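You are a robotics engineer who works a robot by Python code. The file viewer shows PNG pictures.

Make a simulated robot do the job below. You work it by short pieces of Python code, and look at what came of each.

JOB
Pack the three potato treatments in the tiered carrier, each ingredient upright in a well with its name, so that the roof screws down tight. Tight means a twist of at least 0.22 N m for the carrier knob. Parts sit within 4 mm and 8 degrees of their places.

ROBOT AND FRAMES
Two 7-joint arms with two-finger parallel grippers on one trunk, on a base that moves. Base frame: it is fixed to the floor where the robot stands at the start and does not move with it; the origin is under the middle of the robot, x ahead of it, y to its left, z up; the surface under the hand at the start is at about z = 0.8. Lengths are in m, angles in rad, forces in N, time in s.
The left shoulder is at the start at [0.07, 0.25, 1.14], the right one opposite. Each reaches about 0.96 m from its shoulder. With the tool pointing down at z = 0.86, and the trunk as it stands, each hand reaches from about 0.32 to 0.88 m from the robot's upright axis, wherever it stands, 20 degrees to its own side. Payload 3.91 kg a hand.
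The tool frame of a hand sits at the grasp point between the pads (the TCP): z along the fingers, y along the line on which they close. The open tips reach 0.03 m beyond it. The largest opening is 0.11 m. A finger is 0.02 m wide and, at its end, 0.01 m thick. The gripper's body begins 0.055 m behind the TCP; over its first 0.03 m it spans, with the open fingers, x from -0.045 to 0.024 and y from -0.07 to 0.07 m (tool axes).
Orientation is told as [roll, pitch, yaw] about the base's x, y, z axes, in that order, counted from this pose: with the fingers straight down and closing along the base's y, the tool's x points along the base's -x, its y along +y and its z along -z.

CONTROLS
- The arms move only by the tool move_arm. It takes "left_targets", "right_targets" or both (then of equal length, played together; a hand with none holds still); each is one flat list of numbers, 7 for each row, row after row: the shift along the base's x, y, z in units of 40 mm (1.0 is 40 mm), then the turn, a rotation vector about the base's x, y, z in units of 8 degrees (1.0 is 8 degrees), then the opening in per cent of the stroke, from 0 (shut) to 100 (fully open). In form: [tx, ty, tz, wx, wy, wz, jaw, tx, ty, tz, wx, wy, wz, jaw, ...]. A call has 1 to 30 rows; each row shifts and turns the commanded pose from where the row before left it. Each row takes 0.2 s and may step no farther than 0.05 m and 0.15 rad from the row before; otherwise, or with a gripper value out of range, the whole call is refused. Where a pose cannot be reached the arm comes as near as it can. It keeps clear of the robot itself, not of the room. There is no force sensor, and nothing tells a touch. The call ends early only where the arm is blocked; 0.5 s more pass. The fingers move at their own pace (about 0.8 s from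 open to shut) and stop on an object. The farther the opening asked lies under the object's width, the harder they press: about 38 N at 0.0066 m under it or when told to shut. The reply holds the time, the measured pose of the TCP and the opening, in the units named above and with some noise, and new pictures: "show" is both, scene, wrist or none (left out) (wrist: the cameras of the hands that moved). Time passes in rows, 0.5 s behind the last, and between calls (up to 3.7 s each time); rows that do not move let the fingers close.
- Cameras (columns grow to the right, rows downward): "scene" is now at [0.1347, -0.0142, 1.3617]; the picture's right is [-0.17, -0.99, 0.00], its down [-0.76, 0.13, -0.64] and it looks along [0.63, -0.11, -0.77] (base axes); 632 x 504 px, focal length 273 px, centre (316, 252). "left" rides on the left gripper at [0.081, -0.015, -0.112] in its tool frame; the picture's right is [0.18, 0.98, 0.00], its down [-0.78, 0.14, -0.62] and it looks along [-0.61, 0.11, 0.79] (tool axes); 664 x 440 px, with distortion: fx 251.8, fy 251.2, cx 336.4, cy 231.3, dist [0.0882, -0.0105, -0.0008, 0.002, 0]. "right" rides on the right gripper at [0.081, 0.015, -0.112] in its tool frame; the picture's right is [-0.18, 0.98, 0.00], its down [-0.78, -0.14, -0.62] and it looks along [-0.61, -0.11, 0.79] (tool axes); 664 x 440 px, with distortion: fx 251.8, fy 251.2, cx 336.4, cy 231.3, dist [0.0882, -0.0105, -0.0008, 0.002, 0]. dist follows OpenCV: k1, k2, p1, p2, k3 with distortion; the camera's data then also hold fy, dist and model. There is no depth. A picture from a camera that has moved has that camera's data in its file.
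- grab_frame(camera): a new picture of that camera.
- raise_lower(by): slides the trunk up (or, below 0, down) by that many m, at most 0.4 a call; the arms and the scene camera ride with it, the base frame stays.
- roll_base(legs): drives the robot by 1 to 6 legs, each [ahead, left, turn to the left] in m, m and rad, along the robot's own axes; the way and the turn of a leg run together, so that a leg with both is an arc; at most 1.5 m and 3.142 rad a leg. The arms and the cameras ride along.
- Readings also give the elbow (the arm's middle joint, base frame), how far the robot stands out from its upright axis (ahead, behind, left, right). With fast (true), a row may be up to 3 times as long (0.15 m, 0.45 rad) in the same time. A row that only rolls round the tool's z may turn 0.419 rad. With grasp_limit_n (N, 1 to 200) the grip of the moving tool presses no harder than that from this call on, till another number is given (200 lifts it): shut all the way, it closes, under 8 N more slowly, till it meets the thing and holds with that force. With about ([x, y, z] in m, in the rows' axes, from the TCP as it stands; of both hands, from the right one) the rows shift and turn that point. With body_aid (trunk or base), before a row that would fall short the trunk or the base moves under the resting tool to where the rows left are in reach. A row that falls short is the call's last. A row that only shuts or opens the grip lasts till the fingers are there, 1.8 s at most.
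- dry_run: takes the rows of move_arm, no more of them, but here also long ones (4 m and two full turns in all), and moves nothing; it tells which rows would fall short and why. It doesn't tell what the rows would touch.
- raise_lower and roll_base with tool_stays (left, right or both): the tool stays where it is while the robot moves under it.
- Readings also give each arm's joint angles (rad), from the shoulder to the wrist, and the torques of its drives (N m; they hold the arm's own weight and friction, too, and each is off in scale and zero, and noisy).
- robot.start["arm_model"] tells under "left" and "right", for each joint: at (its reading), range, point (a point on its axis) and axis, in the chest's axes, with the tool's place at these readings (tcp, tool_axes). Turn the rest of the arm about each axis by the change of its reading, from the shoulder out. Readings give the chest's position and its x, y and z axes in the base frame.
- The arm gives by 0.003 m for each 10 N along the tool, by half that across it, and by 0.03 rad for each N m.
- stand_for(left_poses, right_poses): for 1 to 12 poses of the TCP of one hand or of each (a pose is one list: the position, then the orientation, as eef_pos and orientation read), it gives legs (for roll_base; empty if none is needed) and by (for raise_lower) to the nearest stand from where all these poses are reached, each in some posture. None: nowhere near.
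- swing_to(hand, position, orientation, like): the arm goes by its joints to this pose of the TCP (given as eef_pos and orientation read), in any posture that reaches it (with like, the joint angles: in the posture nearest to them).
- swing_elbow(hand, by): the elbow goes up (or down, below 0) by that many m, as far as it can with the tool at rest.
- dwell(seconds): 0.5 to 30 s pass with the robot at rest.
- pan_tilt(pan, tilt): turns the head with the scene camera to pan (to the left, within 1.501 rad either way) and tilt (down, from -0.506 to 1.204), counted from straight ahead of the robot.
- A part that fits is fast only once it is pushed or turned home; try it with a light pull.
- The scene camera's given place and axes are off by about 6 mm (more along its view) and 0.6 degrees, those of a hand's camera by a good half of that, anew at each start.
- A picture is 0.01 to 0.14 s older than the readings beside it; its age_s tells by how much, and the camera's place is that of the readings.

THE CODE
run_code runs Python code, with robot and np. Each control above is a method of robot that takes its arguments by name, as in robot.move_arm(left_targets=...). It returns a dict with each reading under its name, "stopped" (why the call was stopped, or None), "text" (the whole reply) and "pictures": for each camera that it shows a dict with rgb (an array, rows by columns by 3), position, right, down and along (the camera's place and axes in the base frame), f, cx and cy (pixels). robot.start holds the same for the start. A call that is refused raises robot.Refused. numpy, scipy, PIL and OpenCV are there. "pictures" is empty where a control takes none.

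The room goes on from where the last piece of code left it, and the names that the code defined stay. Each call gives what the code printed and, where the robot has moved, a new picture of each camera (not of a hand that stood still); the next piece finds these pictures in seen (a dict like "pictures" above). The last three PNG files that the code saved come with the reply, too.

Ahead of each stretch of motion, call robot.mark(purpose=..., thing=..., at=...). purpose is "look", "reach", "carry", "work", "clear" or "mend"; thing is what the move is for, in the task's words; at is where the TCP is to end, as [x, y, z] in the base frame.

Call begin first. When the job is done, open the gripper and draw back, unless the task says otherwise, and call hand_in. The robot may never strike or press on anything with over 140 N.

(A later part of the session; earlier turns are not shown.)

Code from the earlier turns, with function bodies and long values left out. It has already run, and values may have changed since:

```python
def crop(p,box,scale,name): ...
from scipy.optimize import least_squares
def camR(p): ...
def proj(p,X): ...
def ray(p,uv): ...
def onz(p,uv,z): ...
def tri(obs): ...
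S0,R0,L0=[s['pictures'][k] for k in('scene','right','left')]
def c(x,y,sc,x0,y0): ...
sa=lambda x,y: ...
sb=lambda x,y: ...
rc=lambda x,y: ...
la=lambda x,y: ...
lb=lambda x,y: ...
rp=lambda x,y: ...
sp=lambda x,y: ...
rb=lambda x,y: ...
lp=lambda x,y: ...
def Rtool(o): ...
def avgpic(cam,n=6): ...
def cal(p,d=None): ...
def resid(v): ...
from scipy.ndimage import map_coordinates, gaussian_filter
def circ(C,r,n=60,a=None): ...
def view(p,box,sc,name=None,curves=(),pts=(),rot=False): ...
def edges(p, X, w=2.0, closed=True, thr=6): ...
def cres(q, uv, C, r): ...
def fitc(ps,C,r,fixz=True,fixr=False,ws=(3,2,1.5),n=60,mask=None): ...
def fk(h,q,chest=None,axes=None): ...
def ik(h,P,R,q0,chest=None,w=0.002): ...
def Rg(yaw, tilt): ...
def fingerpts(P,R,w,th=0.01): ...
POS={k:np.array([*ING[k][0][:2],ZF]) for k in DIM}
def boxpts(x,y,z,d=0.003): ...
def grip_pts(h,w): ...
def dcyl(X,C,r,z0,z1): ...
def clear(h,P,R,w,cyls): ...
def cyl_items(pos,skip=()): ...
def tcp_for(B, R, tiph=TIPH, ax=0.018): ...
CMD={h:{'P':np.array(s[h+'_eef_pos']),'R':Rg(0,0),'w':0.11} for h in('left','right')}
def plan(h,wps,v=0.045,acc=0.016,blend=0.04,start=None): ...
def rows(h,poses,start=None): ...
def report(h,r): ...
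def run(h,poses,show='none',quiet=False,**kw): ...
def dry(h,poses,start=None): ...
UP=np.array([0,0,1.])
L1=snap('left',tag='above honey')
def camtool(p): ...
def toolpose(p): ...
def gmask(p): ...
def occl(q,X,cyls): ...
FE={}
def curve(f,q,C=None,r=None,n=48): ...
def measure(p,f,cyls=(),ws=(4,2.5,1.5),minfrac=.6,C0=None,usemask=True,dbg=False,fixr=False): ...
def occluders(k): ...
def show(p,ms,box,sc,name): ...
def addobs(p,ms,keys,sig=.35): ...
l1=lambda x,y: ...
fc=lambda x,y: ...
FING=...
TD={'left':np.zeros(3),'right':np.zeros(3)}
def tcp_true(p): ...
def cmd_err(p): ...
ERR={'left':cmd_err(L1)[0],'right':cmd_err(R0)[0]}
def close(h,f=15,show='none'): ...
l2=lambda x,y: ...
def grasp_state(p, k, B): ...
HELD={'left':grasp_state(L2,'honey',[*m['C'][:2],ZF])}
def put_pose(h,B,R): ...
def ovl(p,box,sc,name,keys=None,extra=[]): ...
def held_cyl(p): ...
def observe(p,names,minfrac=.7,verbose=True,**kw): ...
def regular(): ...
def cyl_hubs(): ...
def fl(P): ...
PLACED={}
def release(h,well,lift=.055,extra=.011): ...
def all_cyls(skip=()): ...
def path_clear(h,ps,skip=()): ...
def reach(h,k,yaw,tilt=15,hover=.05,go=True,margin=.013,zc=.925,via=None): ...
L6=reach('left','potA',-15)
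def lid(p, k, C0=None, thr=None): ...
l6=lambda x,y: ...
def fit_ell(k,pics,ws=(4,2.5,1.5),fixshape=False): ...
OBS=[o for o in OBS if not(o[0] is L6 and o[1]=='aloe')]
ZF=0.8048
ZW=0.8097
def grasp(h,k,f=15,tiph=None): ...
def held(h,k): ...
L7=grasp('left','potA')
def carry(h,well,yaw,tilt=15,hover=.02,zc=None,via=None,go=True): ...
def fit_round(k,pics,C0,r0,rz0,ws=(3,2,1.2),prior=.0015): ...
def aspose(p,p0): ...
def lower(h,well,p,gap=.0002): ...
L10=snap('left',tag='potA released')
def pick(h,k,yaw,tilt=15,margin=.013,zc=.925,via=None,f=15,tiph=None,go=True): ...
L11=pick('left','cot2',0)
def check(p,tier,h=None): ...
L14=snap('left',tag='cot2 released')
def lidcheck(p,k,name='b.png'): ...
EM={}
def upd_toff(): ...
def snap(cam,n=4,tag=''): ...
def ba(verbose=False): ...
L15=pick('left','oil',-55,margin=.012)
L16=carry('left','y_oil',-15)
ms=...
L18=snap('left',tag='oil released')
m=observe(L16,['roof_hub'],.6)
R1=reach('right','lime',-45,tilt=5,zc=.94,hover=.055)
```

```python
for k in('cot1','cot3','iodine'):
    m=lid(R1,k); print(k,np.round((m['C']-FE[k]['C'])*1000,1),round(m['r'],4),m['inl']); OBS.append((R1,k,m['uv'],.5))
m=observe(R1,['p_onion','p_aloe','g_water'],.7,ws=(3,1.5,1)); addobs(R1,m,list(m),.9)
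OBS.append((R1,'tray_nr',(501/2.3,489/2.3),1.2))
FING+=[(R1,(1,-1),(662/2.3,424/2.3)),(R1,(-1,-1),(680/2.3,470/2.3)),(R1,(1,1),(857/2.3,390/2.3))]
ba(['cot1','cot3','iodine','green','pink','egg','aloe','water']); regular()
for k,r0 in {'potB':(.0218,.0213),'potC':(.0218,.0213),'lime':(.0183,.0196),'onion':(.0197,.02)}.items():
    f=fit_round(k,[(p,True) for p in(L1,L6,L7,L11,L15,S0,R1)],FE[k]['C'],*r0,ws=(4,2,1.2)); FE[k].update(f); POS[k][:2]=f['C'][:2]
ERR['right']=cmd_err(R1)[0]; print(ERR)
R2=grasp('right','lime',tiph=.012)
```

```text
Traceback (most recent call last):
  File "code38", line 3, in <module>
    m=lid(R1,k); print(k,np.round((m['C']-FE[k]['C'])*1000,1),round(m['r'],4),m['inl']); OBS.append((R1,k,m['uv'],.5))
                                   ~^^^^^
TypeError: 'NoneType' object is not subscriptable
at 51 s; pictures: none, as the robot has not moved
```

```python
for k in('cot1','cot3','iodine'):
    m=measure(R1,FE[k],[],ws=(3,2,1.2),usemask=False); print(k,np.round((m['C']-FE[k]['C'])*1000,1),round(m['r'],4),m['inl']); OBS.append((R1,k,m['uv'],.5))
m=observe(R1,['p_onion','p_aloe','g_water'],.7,ws=(3,1.5,1)); addobs(R1,m,list(m),.9)
OBS.append((R1,'tray_nr',(501/2.3,489/2.3),1.2))
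FING+=[(R1,(1,-1),(662/2.3,424/2.3)),(R1,(-1,-1),(680/2.3,470/2.3)),(R1,(1,1),(857/2.3,390/2.3))]
ba(['cot1','cot3','iodine','green','pink','egg','aloe','water']); regular()
for k,r0 in {'potB':(.0218,.0213),'potC':(.0218,.0213),'lime':(.0183,.0196),'onion':(.0197,.02)}.items():
    f=fit_round(k,[(p,True) for p in(L1,L6,L7,L11,L15,S0,R1)],FE[k]['C'],*r0,ws=(4,2,1.2)); FE[k].update(f); POS[k][:2]=f['C'][:2]
ERR['right']=cmd_err(R1)[0]; print(ERR)
R2=grasp('right','lime',tiph=.012)
```

```text
cot1 [-0.3 -1.3  0. ] 0.0188 0.8333333333333334
cot3 [1.7 0.3 0. ] 0.0189 0.9791666666666666
iodine [1.3 0.7 0. ] 0.0087 1.0
  p_onion    d mm [-0.7 -0.3] r 0.0209 (0.0211) e 0.12 inl 0.92
  p_aloe     d mm [-0.5 -0.6] r 0.0184 (0.0185) e 0.13 inl 0.92
  g_water    d mm [-0.8  0.2] r 0.0144 (0.0150) e 0.12 inl 0.81
scene [ 0.0025 -0.0004 -0.0105 -0.0036 -0.0012  0.0007] sd [0.0018 0.0016 0.0011 0.0023 0.0025 0.0016]
left [ 0.0021 -0.0026 -0.0031  0.0017  0.0028 -0.0045] sd [0.0005 0.0007 0.0007 0.0018 0.0017 0.0014]
right [ 0.0025  0.0022  0.0037 -0.0024 -0.0012  0.0017] sd [0.0007 0.0009 0.0008 0.0022 0.0018 0.0016]
tool shift {'left': array([-0.0001,  0.0002, -0.0002]), 'right': array([ 0.0002, -0.0004,  0.0004])} finger [-0.0004  0.0011 -0.0001] rms 0.48
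aloe       [ 0.8614 -0.2523  0.8439] [1.5 1.3 1.4]
cot1       [ 0.7285 -0.2948  0.845 ] [0.8 0.9 1.1]
cot3       [ 0.8398 -0.1868  0.8449] [1.1 0.8 1.1]
egg        [ 0.7725 -0.2156  0.8514] [0.9 1.1 1.2]
green      [ 0.4866 -0.2375  0.8189] [0.7 0.7 0.9]
iodine     [ 0.7638 -0.1618  0.8562] [0.7 0.6 1.1]
pink       [ 0.5151 -0.4355  0.8189] [0.8 0.8 0.9]
water      [0.7889 0.0401 0.8577] [4.8 0.6 3.3]
outliers [('above honey', 'tray_nl', array([1.1, 2.7])), ('cot2 held', 'tray_nl', array([ 1.2, -2.3]))]
green [ 0.4866 -0.2375  0.8189] rho 0.0587 phase -172.0 [0.1 0.1]
pink [ 0.5151 -0.4355  0.8189] rho 0.0592 phase -171.7 [0.8 0.7 0.5 0.4]
yellow [0.4365 0.144  0.8191] rho 0.0591 phase -81.5 [0.1 0.2 0.2 0.3 0.4]
potB [ 0.8149 -0.0476  0.826 ] r 0.0222 rz 0.0215 views 5 e 0.24
potC [ 0.827  -0.1207  0.8261] r 0.0224 rz 0.0214 views 4 e 0.27
lime [ 0.7043 -0.2109  0.8237] r 0.0184 rz 0.0194 views 6 e 0.21
onion [ 0.6947 -0.1375  0.8222] r 0.0197 rz 0.0202 views 7 e 0.35
{'left': array([-0.0017,  0.0014,  0.0005]), 'right': array([-0.0006, -0.0015,  0.0007])}
clearance (np.float64(0.021682494116603255), 'egg')
right t 53.1 stopped None P [ 0.7019 -0.2101  0.8453] dP mm [-1.6 -2.2 -0.7] dR [-0.0055  0.0016  0.001 ] w 0.0354 
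   q [1.44, 0.56, -1.623, 1.351, -1.747, 1.428, -1.545] elb [0.4177, -0.4462, 1.0938] chest [0.0047, -0.001, 1.1397] base [0.0018, -0.0006, -0.002]
err (array([-0.0024, -0.0019, -0.0006]), array([-0.0054,  0.0009,  0.0008]))
tool y offset mm 1.6
at 53 s; pictures: scene, right, a.png
```

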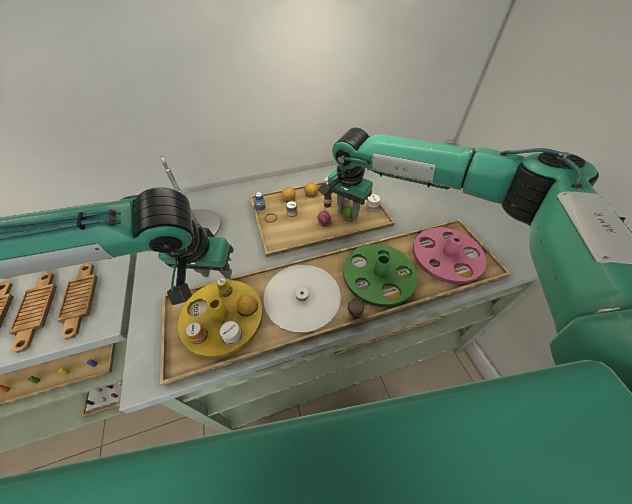

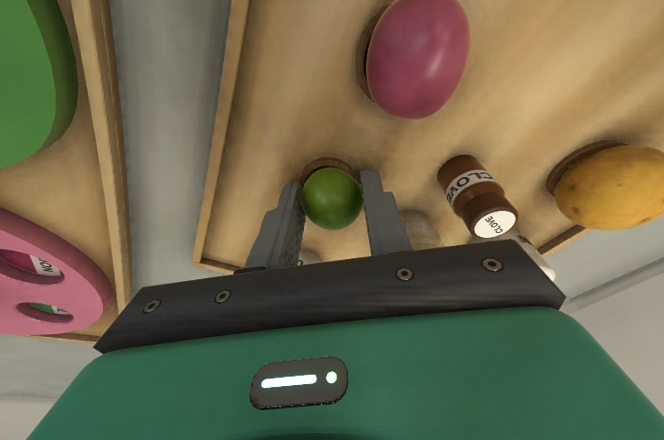

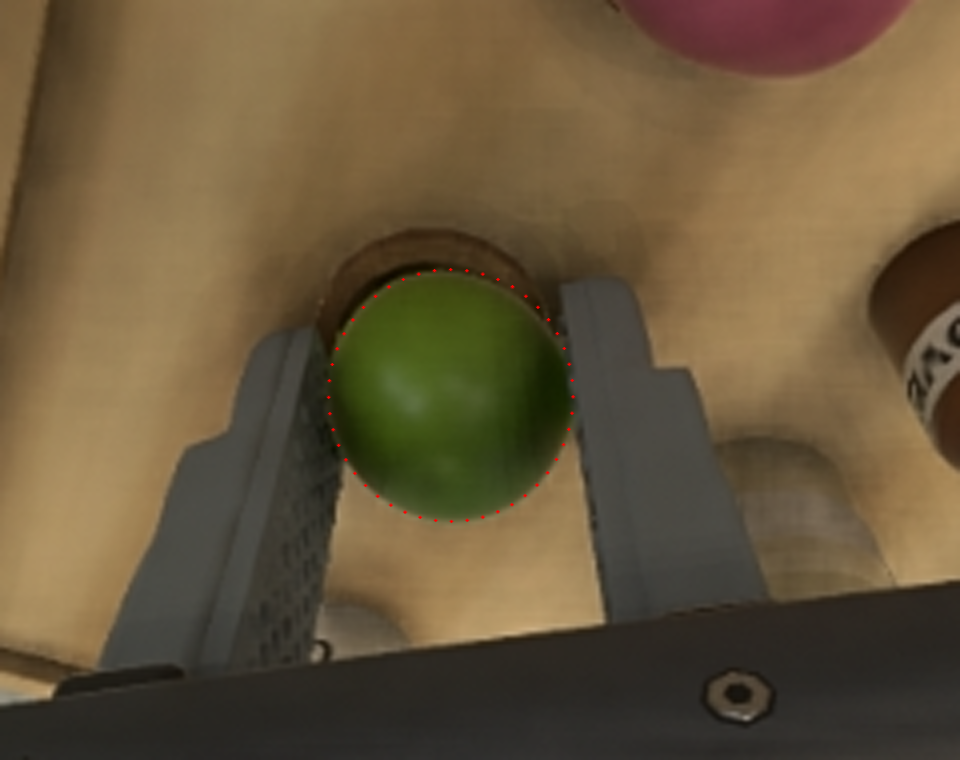

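```python
m=measure(R2,FE['iodine'],[],ws=(4,2,1.2),usemask=False); print(m['C']-FE['iodine']['C'],m['inl']); OBS.append((R2,'iodine',m['uv'],.6))
def lower(h,well,p,gap=.0002,dxy=(0,0)):
    Pt,Rt=tcp_true(p); Bh=Pt+Rt@HELD[h]['b']; d=np.array([*(FE[well]['C'][:2]+dxy),ZW+gap])-Bh
    tipz=(grip_pts(h,.04)@Rt.T+Pt+d)[:,2].min(); lack=max(0,FE[well]['C'][2]+.001-tipz); d[2]+=lack
    print('move mm',np.round(d*1000,1),'held higher by %.1f'%(lack*1000))
    P0=CMD[h]['P']
    run(h,plan(h,[dict(P=P0+[d[0],d[1],-.006],v=.012,b=.003),dict(P=P0+d,v=.008)]))
    p=snap(h,tag=HELD[h]['k']+' in well'); Pt,Rt=tcp_true(p); print('base vs well mm',np.round((Pt+Rt@HELD[h]['b']-[*FE[well]['C'][:2],ZW])*1000,1)); return p
ERR['right']=np.array([-.0013,-.0015,.0003])
R3=carry('right','g_lime',-75,tilt=5)
if R3: ms=check(R3,'green')
```

```text
[-0.001  -0.0002  0.    ] 1.0
put clearance (np.float64(0.021540710035768983), 'green_hub') load on way 0.0229 hand on way (np.float64(0.023255955079427668), 'green_hub')
11 every row is in reach
right t 56.4 stopped None P [ 0.4752 -0.2906  0.8705] dP mm [-1.6  0.7  0.5] dR [0.0019 0.0015 0.0009] w 0.0354 
   q [1.396, 1.068, -1.595, 2.14, -1.799, 1.529, -0.747] elb [0.2797, -0.5894, 1.104] chest [0.0045, -0.0009, 1.1394] base [0.0018, -0.0006, -0.002]
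err (array([-0.0015,  0.0009,  0.0005]), array([0.0015, 0.0014, 0.0004]))
  green      d mm [0.9 1.5] r 0.0910 (0.0900) e 0.10 inl 0.41
  green_hub  d mm [0.8 1.2] r 0.0167 (0.0165) e 0.12 inl 0.83
  g_potato   d mm [-0.4  0.4] r 0.0217 (0.0224) e 0.28 inl 0.46
  g_water    d mm [0.7 1.3] r 0.0148 (0.0150) e 0.27 inl 0.69
at 56 s; pictures: scene, right, a.png
```

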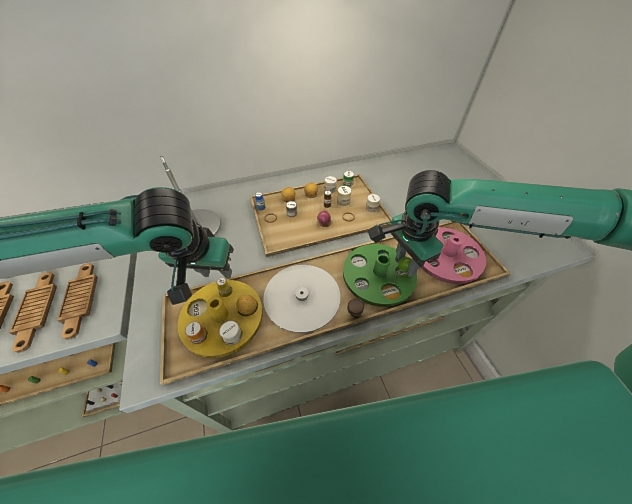

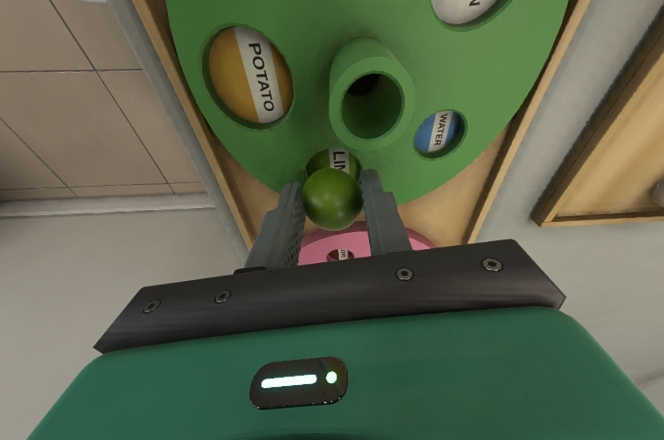

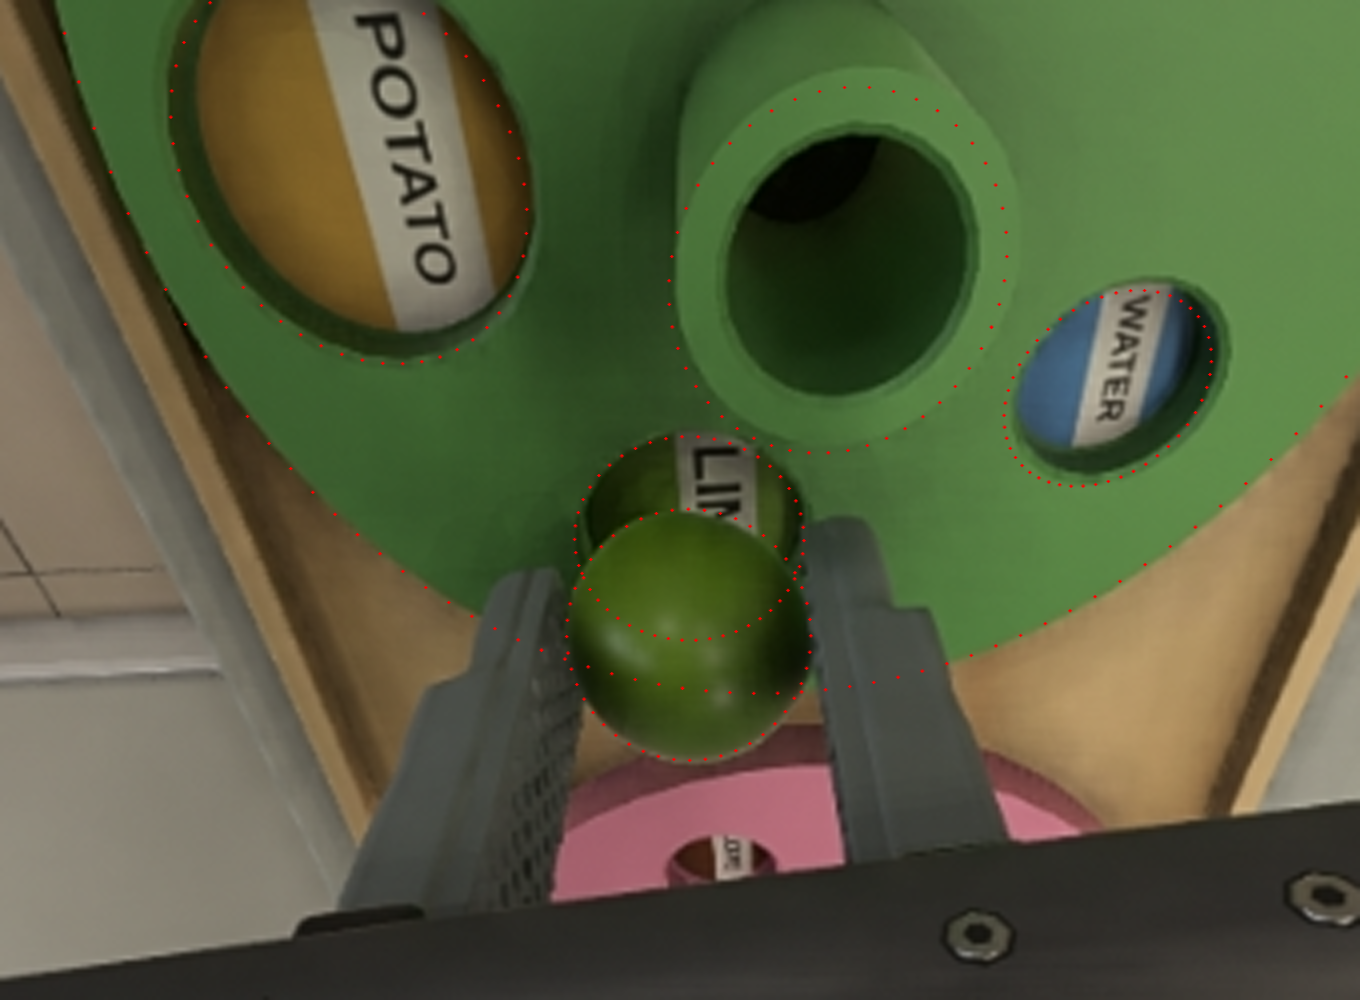

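```python
addobs(R3,ms,['green_hub'],.6); addobs(R3,ms,['g_water','g_potato'],1.5); OBS.append((R3,'tray_nr',(538,227),1.5))
R4=lower('right','g_lime',R3,dxy=np.array([.0005,.001]))
release('right','g_lime',lift=.06); R5=snap('right',tag='lime released'); lidcheck(R5,'lime')
m=observe(R5,['green','green_hub','g_potato','g_water','g_cotton','g_salt'],.5,ws=(3,1.5,1)); addobs(R5,m,['green','green_hub'],.6); addobs(R5,m,['g_potato','g_water','g_cotton','g_salt'],1.5)
ba(['green','green_hub','salt']); regular()
ERR['right']=EM['right']+Rg(-45,15)@TD['right']; print(ERR)
R6=pick('right','salt',-45)
```

```text
move mm [  0.8  -1.5 -19.8] held higher by 0.2
right t 57.4 stopped None P [ 0.4756 -0.2921  0.85  ] dP mm [-2.   0.6 -0.2] dR [0.0019 0.0015 0.0009] w 0.0354 
   q [1.417, 1.066, -1.655, 2.129, -1.813, 1.487, -0.747] elb [0.276, -0.5918, 1.0992] chest [0.0041, -0.0006, 1.1333] base [0.0018, -0.0006, -0.002]
base vs well mm [-0.4  0.3 -0.4]
  green_hub  d mm [ 0.2 -0.2] r 0.0166 (0.0165) e 0.12 inl 0.96
  g_potato   d mm [ 0.2 -0.1] r 0.0228 (0.0224) e 0.14 inl 0.88
  g_water    d mm [0.5 0.8] r 0.0148 (0.0150) e 0.24 inl 0.75
scene [ 0.0023 -0.0007 -0.0105 -0.0041 -0.0009  0.0004] sd [0.0018 0.0015 0.001  0.0022 0.0025 0.0015]
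left [ 0.0021 -0.0027 -0.003   0.0017  0.0028 -0.0044] sd [0.0005 0.0007 0.0007 0.0017 0.0016 0.0014]
right [ 0.0023  0.0023  0.0044 -0.0018 -0.0017  0.0011] sd [0.0006 0.0007 0.0007 0.0019 0.0016 0.0015]
tool shift {'left': array([-0.0001,  0.0001, -0.0002]), 'right': array([-0.0001, -0.0003,  0.0001])} finger [-0.0004  0.0011 -0.0002] rms 0.47
green      [ 0.4867 -0.2375  0.8189] [0.5 0.5 0.9]
green_hub  [ 0.4868 -0.2375  0.8676] [0.5 0.5 0.9]
salt       [ 0.7452 -0.0497  0.842 ] [0.9 0.6 1.1]
outliers [('above honey', 'tray_nl', array([1.1, 2.7])), ('cot2 held', 'tray_nl', array([ 1.2, -2.3]))]
green [ 0.4867 -0.2375  0.8189] rho 0.0590 phase -171.8 [0.6 0.4 0.5]
pink [ 0.5152 -0.4356  0.8189] rho 0.0592 phase -171.6 [0.9 0.9 0.5 0.5]
yellow [0.4365 0.144  0.819 ] rho 0.0591 phase -81.5 [0.1 0.3 0.2 0.3 0.4]
{'left': array([-0.0017,  0.0014,  0.0005]), 'right': array([-0.0017,  0.0002,  0.0004])}
grasp clearance (np.float64(0.018276357672546394), 'potB') path (np.float64(0.0182763576725464), 'potB')
13 every row is in reach
right t 63.6 stopped None P [ 0.7412 -0.046   0.8536] dP mm [-2.4  0.6  1.2] dR [-0.0015  0.004  -0.0016] w 0.0306 
   q [1.468, 0.154, -1.674, 1.065, -1.866, 1.456, -1.401] elb [0.4655, -0.29, 1.0977] chest [0.0048, -0.0003, 1.1398] base [0.0018, -0.0006, -0.002]
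err (array([-0.0021, -0.0001,  0.001 ]), array([-0.0022,  0.0031, -0.0008]))
in hand d mm [ 0.  -0.9  0. ] r 0.0140 inl 0.98
tool y offset mm -0.1
at 64 s; pictures: scene, right, b.png, a.png
```

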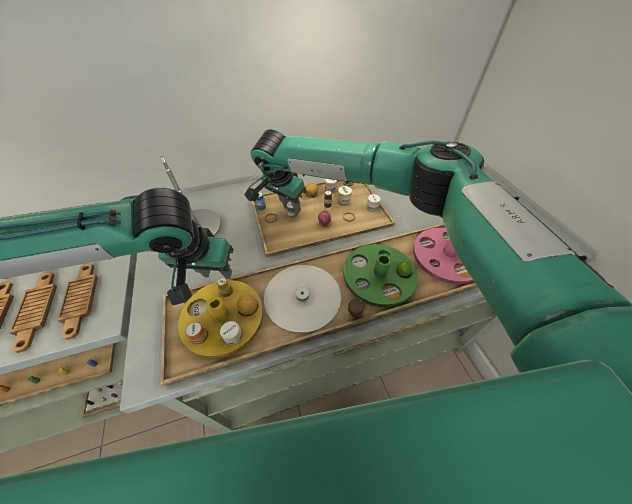

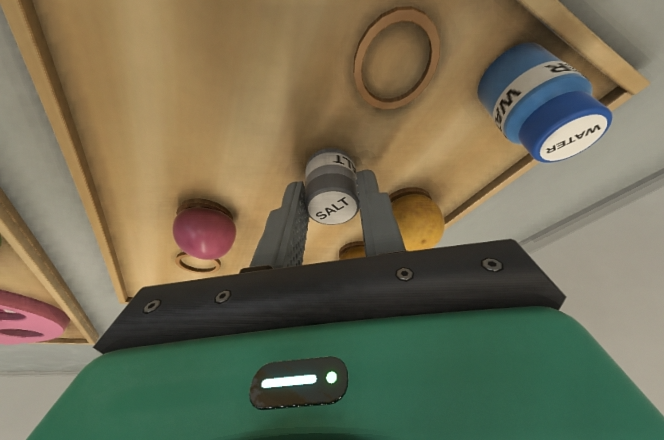

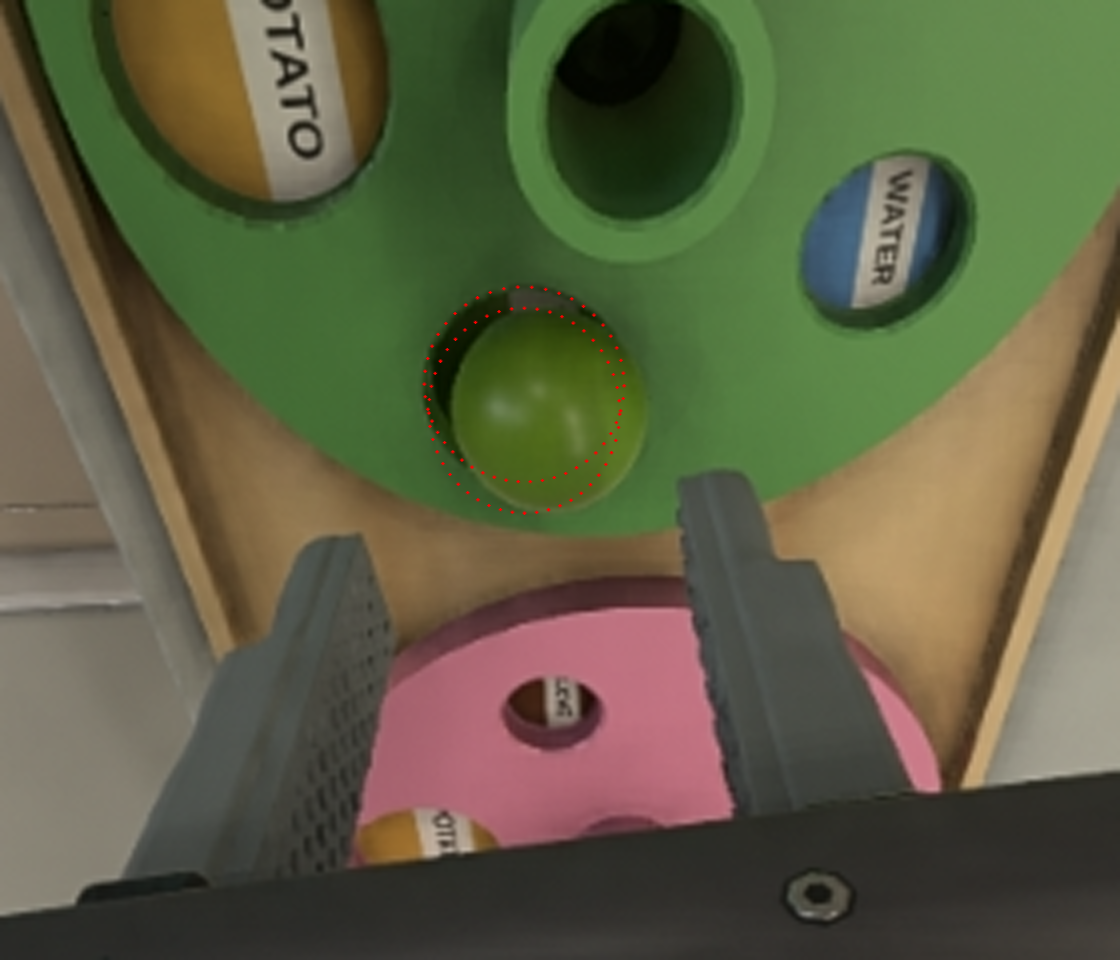

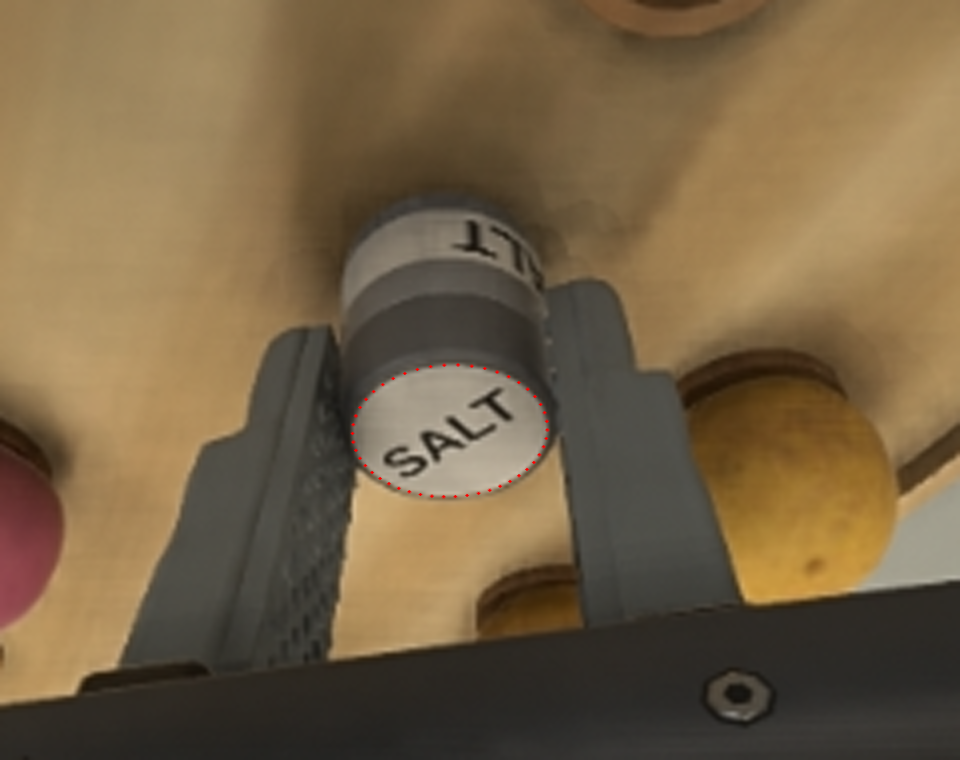

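```python
S4=snap('scene',8,tag='lime in')
fl_=dict(FE['lime']); 
def round_at(p,k,z,C0,r=None,rz=None):
    f=dict(FE[k],C=np.array([C0[0],C0[1],z]))
    if r: f['r']=r; f['asp']=rz/r
    m=measure(p,f,[],ws=(6,4,2,1.2),usemask=False,minfrac=.5); return m
m=round_at(R5,'lime',ZW+.0185,FE['g_lime']['C']+[.003,.001,0]); print('lime in well',np.round((m['C']-FE['g_lime']['C'])*1000,1),m['r'],m['inl'])
view(R5,(290,105,390,195),8,'a.png',[curve(FE['lime'],cal(R5),m['C'],m['r'])])
for p in(L10,L14,L16,L18):
    m=round_at(p,'potA',ZW+.0213,FE['y_potato']['C'],.0217,.0213); print(p['tag'],'potato in well',np.round((m['C']-FE['y_potato']['C'])*1000,1),m['r'],m['inl'])
for p,k,r0 in((R6,'potA',.018),(L15,'potA',.018),(R6,'lime',.016)):
    for rr in(r0,r0-.003):
        m=measure(p,dict(C=np.array([*FE[k]['C'][:2],ZF+.003]),r=rr,kind='c'),[],ws=(3,2,1.2),usemask=False,minfrac=.5)
        if m: print(k,'ring - item',np.round((m['C']-FE[k]['C'])*1000,1),m['r'],m['inl'])
view(R6,(150,180,260,290),8,'b.png'); _=view(R1,(280,95,380,195),8,'c.png')
```

```text
lime in well [4.1 0.  9.3] 0.018570806894123267 0.625
potA released potato in well [-1.4 -0.  12. ] 0.021869118617508194 0.6875
cot2 released potato in well [-4.5 -0.8 12. ] 0.022934737020960317 0.4166666666666667
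oil over well potato in well [-1.   0.3 12. ] 0.021766243732062093 0.7083333333333334
oil released potato in well [-0.7 -0.8 12. ] 0.022007201625850646 0.5416666666666666
potA ring - item [ -0.4  -0.8 -19.4] 0.018930442611733767 0.8541666666666666
potA ring - item [ -0.4  -0.8 -19.4] 0.01573320462327571 1.0
potA ring - item [ -0.1   1.1 -19.4] 0.019145158599937085 0.4791666666666667
potA ring - item [ -0.2   0.9 -19.4] 0.01582443940960505 0.5416666666666666
lime ring - item [ -1.3   0.1 -15.9] 0.016793736808608902 0.4791666666666667
lime ring - item [  1.1  -3.9 -15.9] 0.013909073587443727 0.4166666666666667
at 64 s; pictures: a.png, b.png, c.png
```

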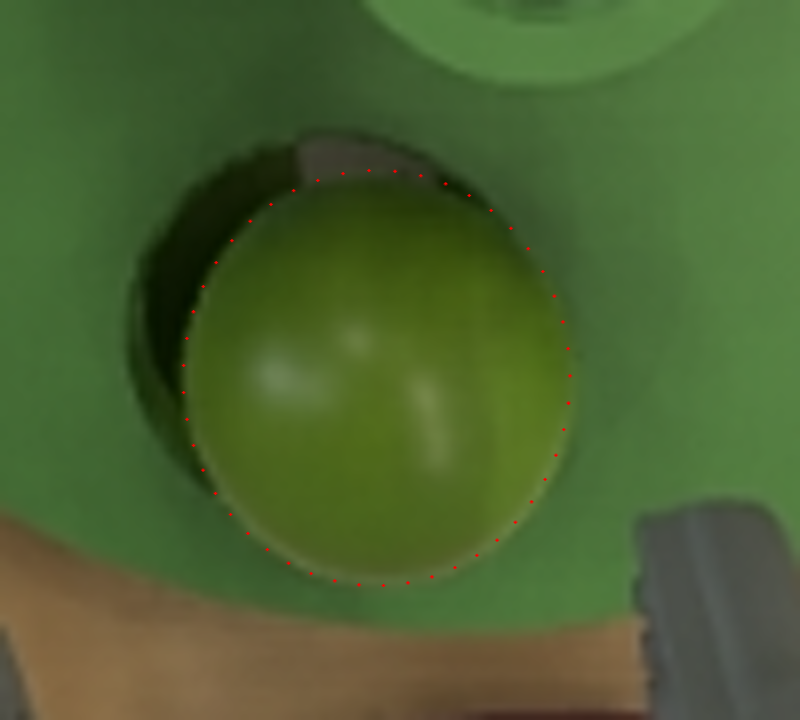

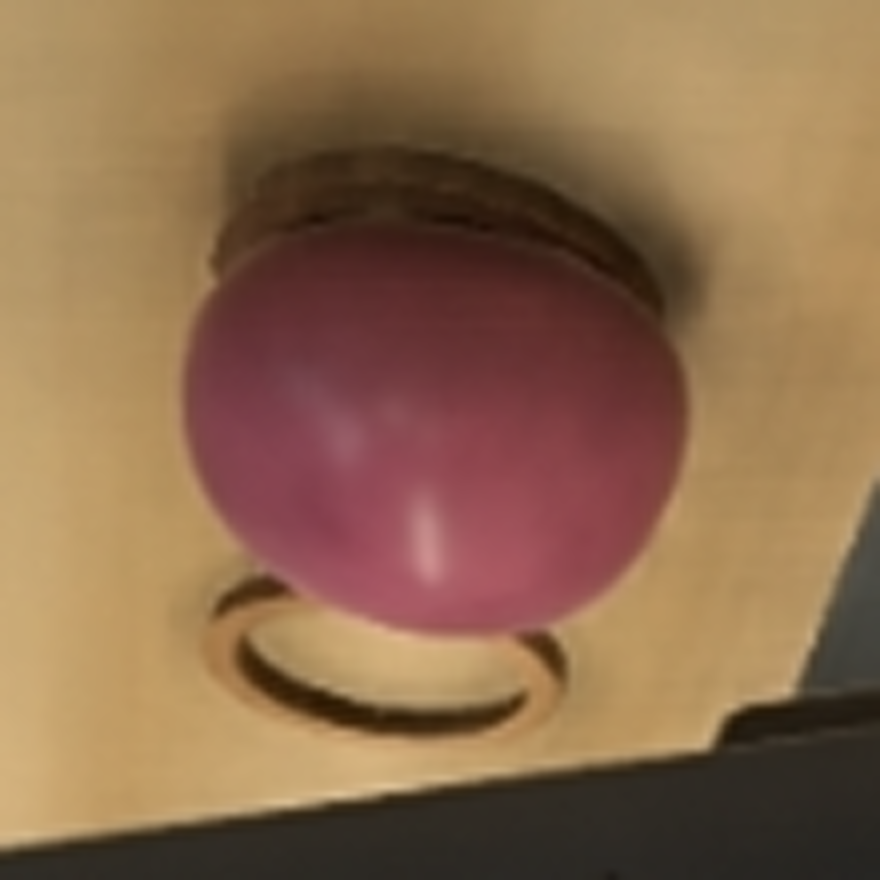

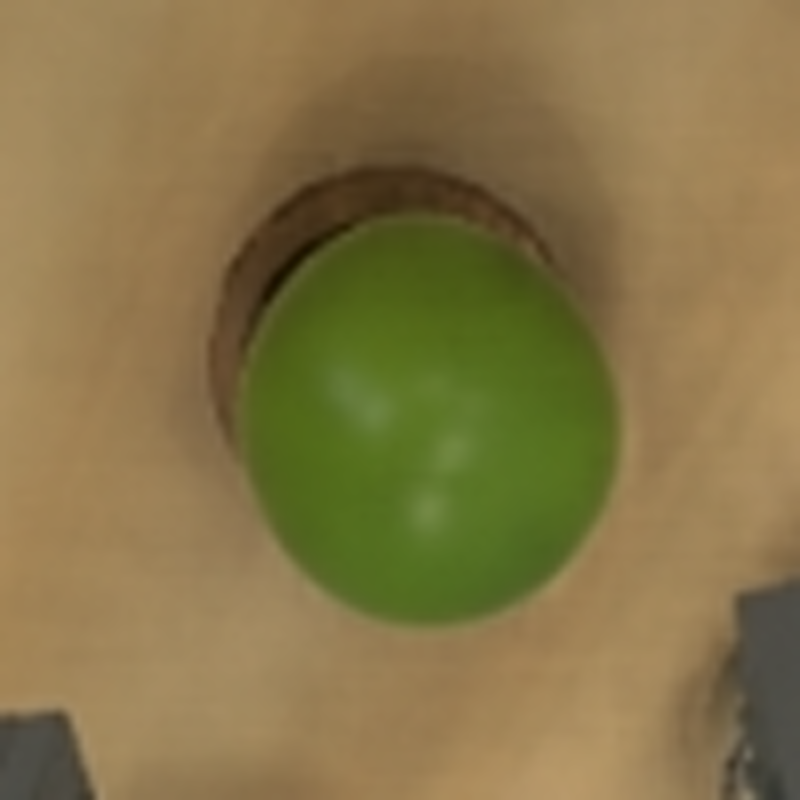

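```python
def ringfit(p,C0,ri,ro,z=ZF+.004):
    out=[]
    for rr in(ri,ro):
        m=measure(p,dict(C=np.array([C0[0],C0[1],z]),r=rr,kind='c'),[],ws=(2,1.5,1.2),usemask=False,minfrac=.5)
        out.append(m); print(np.round((m['C']-C0)[:2]*1000,1),round(m['r'],4),round(m['inl'],2))
    return out
print('lime ring - lime'); o1=ringfit(R6,FE['lime']['C']+[-.001,-.002,0],.0135,.0165)
view(R6,(165,235,235,285),14,'a.png',[circ(m['C'],m['r']) for m in o1]+[circ([*FE['lime']['C'][:2],ZF+.004],.001)])
view(L11,(0,115,250,230),6,'b.png',[circ([*FE[k]['C'][:2],ZF+.004],r_) for k,r_ in(('lime',.0165),('onion',.0178))])
_=view(L15,(160,130,280,265),7,'c.png',[circ([*FE[k]['C'][:2],ZF+.004],r_) for k,r_ in(('lime',.0165),('onion',.0178))])
```

```text
lime ring - lime
[-1.9  2.6] 0.0146 0.62
[ 0.4 -3. ] 0.0166 0.48
at 64 s; pictures: a.png, b.png, c.png
```

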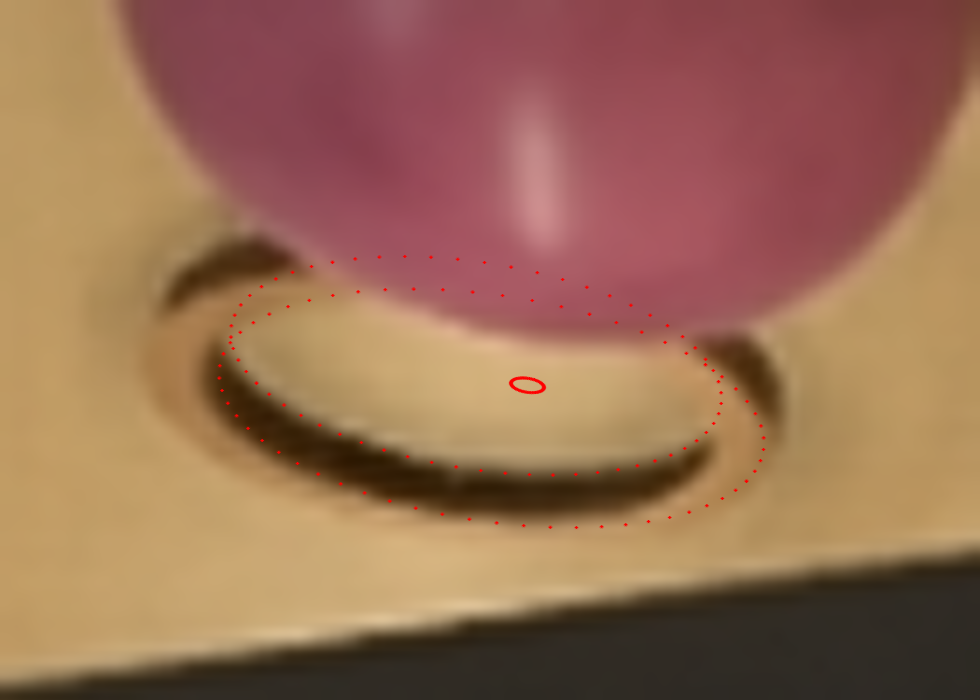

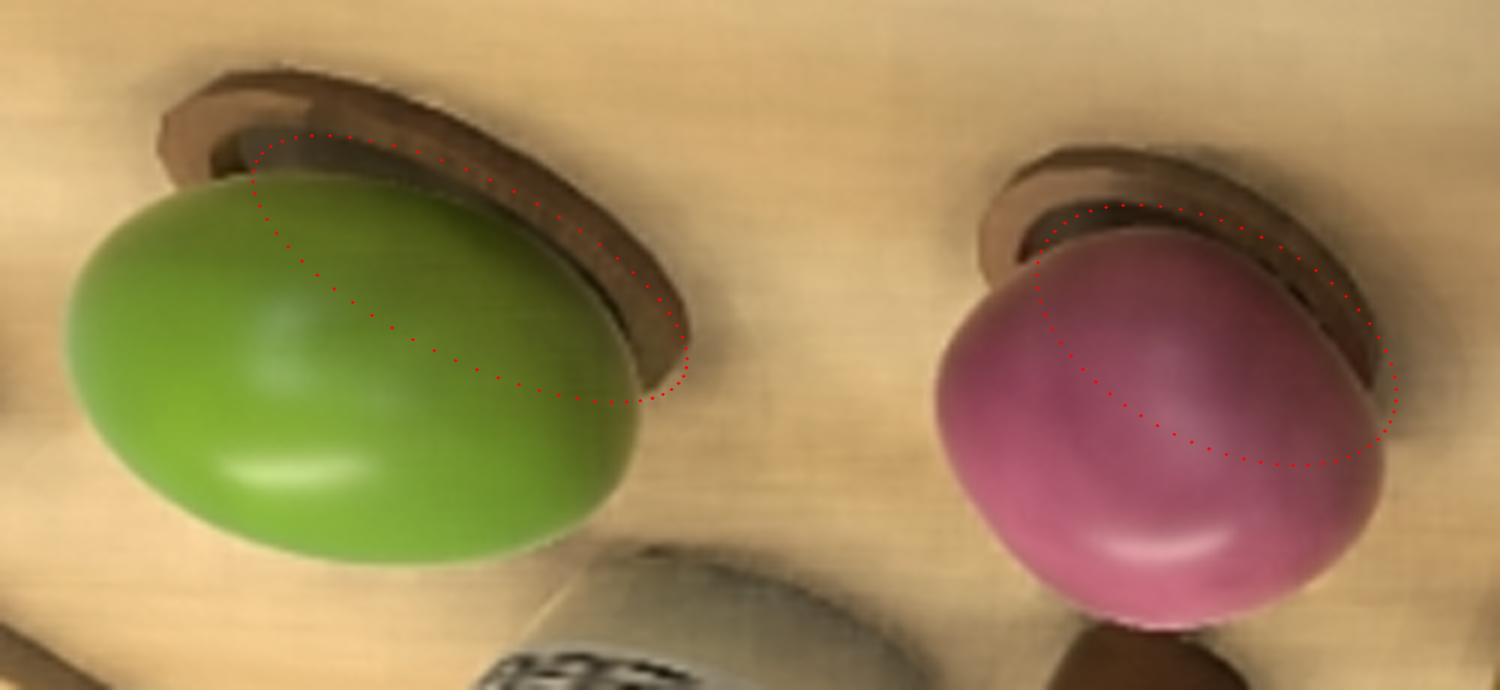

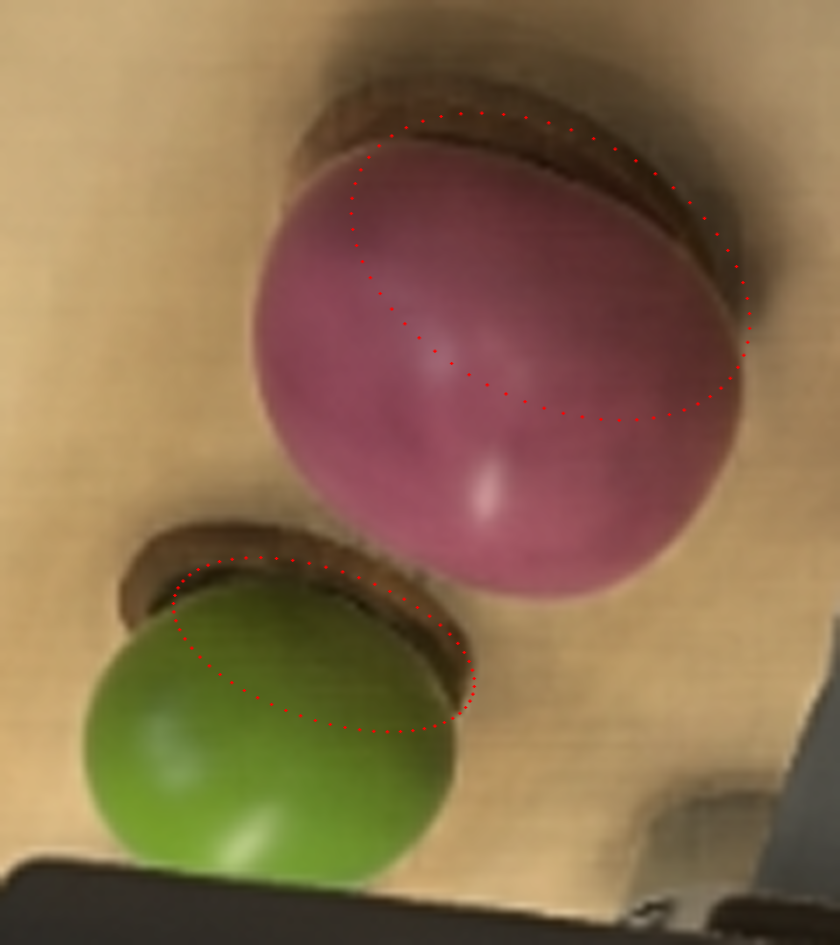

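```python
from numpy.polynomial import legendre as Lg
def outline_planes(p,f,k,color,usemask=True):
    q=cal(p); X=curve(f,q,n=96); uv0=proj(q,X); H,W=p['rgb'].shape[:2]
    im=gaussian_filter(p['rgb'].astype(float),(.5,.5,0)); sm=im.sum(2)+30
    ch={'lime':(im[...,1]-im[...,0])/sm,'onion':(im[...,0]+im[...,2]-2*im[...,1])/sm}[color]*400
    pp=dict(p); pp['sm']=np.stack([ch]*3,-1)
    uv,ok,g=edges(pp,X,5); ui=np.clip(uv0,0,[W-1,H-1]).astype(int)
    if usemask: ok&=(gmask(p)[ui[:,1],ui[:,0]]==0)&~occl(q,X,occluders(k))
    if ok.sum()<60: return None
    d=ray(q,uv); c0=(f['C']-q['position']); c0/=np.linalg.norm(c0); e1=np.cross(c0,UP); e1/=np.linalg.norm(e1); e2=np.cross(c0,e1)
    xy=np.stack([d@e1,d@e2],1)/(d@c0)[:,None]; a=np.arctan2(xy[:,1],xy[:,0]); rr=np.hypot(*xy.T)
    B=lambda a:np.stack([np.ones_like(a)]+[fn(m*a) for m in range(1,6) for fn in(np.cos,np.sin)],1)
    o=least_squares(lambda v:(B(a[ok])@v-rr[ok])*250,np.r_[rr[ok].mean(),np.zeros(10)],loss='cauchy',f_scale=.3)
    P3=lambda a:c0+(B(a)@o.x)[:,None]*(np.cos(a)[:,None]*e1+np.sin(a)[:,None]*e2)
    aa=a[ok][abs(o.fun)<.7]; n=np.cross(P3(aa),P3(aa+.01)); n/=np.linalg.norm(n,axis=1,keepdims=True); n*=-np.sign(n@c0)[:,None]
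    return n,n@q['position']
for k in('onion','lime'):
    V=[outline_planes(p,FE[k],k,k) for p in(L0,L1,L6,L7,L11,L15,R0,R1)+((R2,R6) if k=='onion' else ())]; V=[v for v in V if v is not None]
    def g_(v):
        ax=np.array([v[3],v[4],1]); ax/=np.linalg.norm(ax); co=np.r_[v[5],0,v[6:10]]; E=v[10:].reshape(-1,4)
        return np.concatenate([(d-n@(v[:3]+e[:3])-e[3]-Lg.legval(n@ax,co))/.00015 for (n,d),e in zip(V,E)]+[(E/[.0005,.0005,.0005,.0002]).ravel()])
    o=least_squares(g_,np.r_[FE[k]['C'],0,0,.019,.001,0,0,0,np.zeros(4*len(V))],loss='soft_l1',x_scale=np.r_[[.001]*3,.1,.1,[.001]*(5+4*len(V))])
    v=o.x; sd=np.sqrt(np.diag(np.linalg.inv(o.jac.T@o.jac))); co=np.r_[v[5],0,v[6:10]]
    print(k,len(V),'C',v[:3],'axis',v[3:5],'+-',sd[3:5],'coef mm',co*1000,'rms',np.sqrt(np.mean(o.fun**2)))
    print('  support mm',[(t,round(Lg.legval(np.cos(np.radians(t)),co)*1000,2)) for t in(0,15,30,60,90,120,150,165,180)])
```

```text
onion 10 C [ 0.6934 -0.1362  0.8253] axis [ 0.2976 -0.9704] +- [0.0253 0.0385] coef mm [18.9182  0.     -0.2231  0.4635 -0.8294  0.1752] rms 3.511548169664103
  support mm [(0, np.float64(18.5)), (15, np.float64(18.62)), (30, np.float64(18.87)), (60, np.float64(19.0)), (90, np.float64(18.72)), (120, np.float64(19.37)), (150, np.float64(18.65)), (165, np.float64(17.68)), (180, np.float64(17.23))]
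lime 5 C [ 0.703  -0.2104  0.8248] axis [0.3391 0.1085] +- [0.0165 0.0097] coef mm [17.7462  0.      1.3074  0.0704 -1.1025  0.6711] rms 4.332608327310356
  support mm [(0, np.float64(18.69)), (15, np.float64(18.59)), (30, np.float64(18.41)), (60, np.float64(17.93)), (90, np.float64(16.68)), (120, np.float64(17.87)), (150, np.float64(18.66)), (165, np.float64(17.74)), (180, np.float64(17.21))]
at 64 s; pictures: none, as the robot has not moved
```

```python
m=measure(R6,FE['water'],[],ws=(4,2,1.2),usemask=False,C0=onz(cal(R6),(574,138),FE['water']['C'][2])); print(m['C']-FE['water']['C'],m['r'],m['inl']); OBS.append((R6,'water',m['uv'],.7))
POS['lime'][:2]+=[.004,0]
R7=carry('right','g_salt',-58)
if R7: ms=check(R7,'green')
```

```text
[-0.0006 -0.0003  0.    ] 0.009022376900532142 1.0
put clearance (np.float64(0.032472518199495044), 'green_hub') load on way 0.0275 hand on way (np.float64(0.021887487645520835), 'potB')
13 every row is in reach
right t 67.0 stopped None P [ 0.4577 -0.1799  0.8774] dP mm [-2.2 -0.   0.1] dR [-0.0002  0.0056 -0.003 ] w 0.0306 
   q [1.466, 0.735, -1.691, 2.208, -1.902, 1.674, -0.641] elb [0.3757, -0.5015, 1.1059] chest [0.0035, -0.001, 1.1406] base [0.0018, -0.0006, -0.002]
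err (array([-0.0021, -0.0001, -0.    ]), array([-0.0004,  0.0059, -0.0028]))
  green      d mm [ 0.7 -0.8] r 0.0903 (0.0900) e 0.13 inl 0.60
  g_potato   d mm [0.5 0.5] r 0.0228 (0.0224) e 0.10 inl 0.46
  g_cotton   d mm [-0.3  0.2] r 0.0198 (0.0182) e 0.16 inl 0.54
  g_salt     d mm [-0.4  0.8] r 0.0160 (0.0160) e 0.20 inl 0.38
at 67 s; pictures: scene, right, a.png
```

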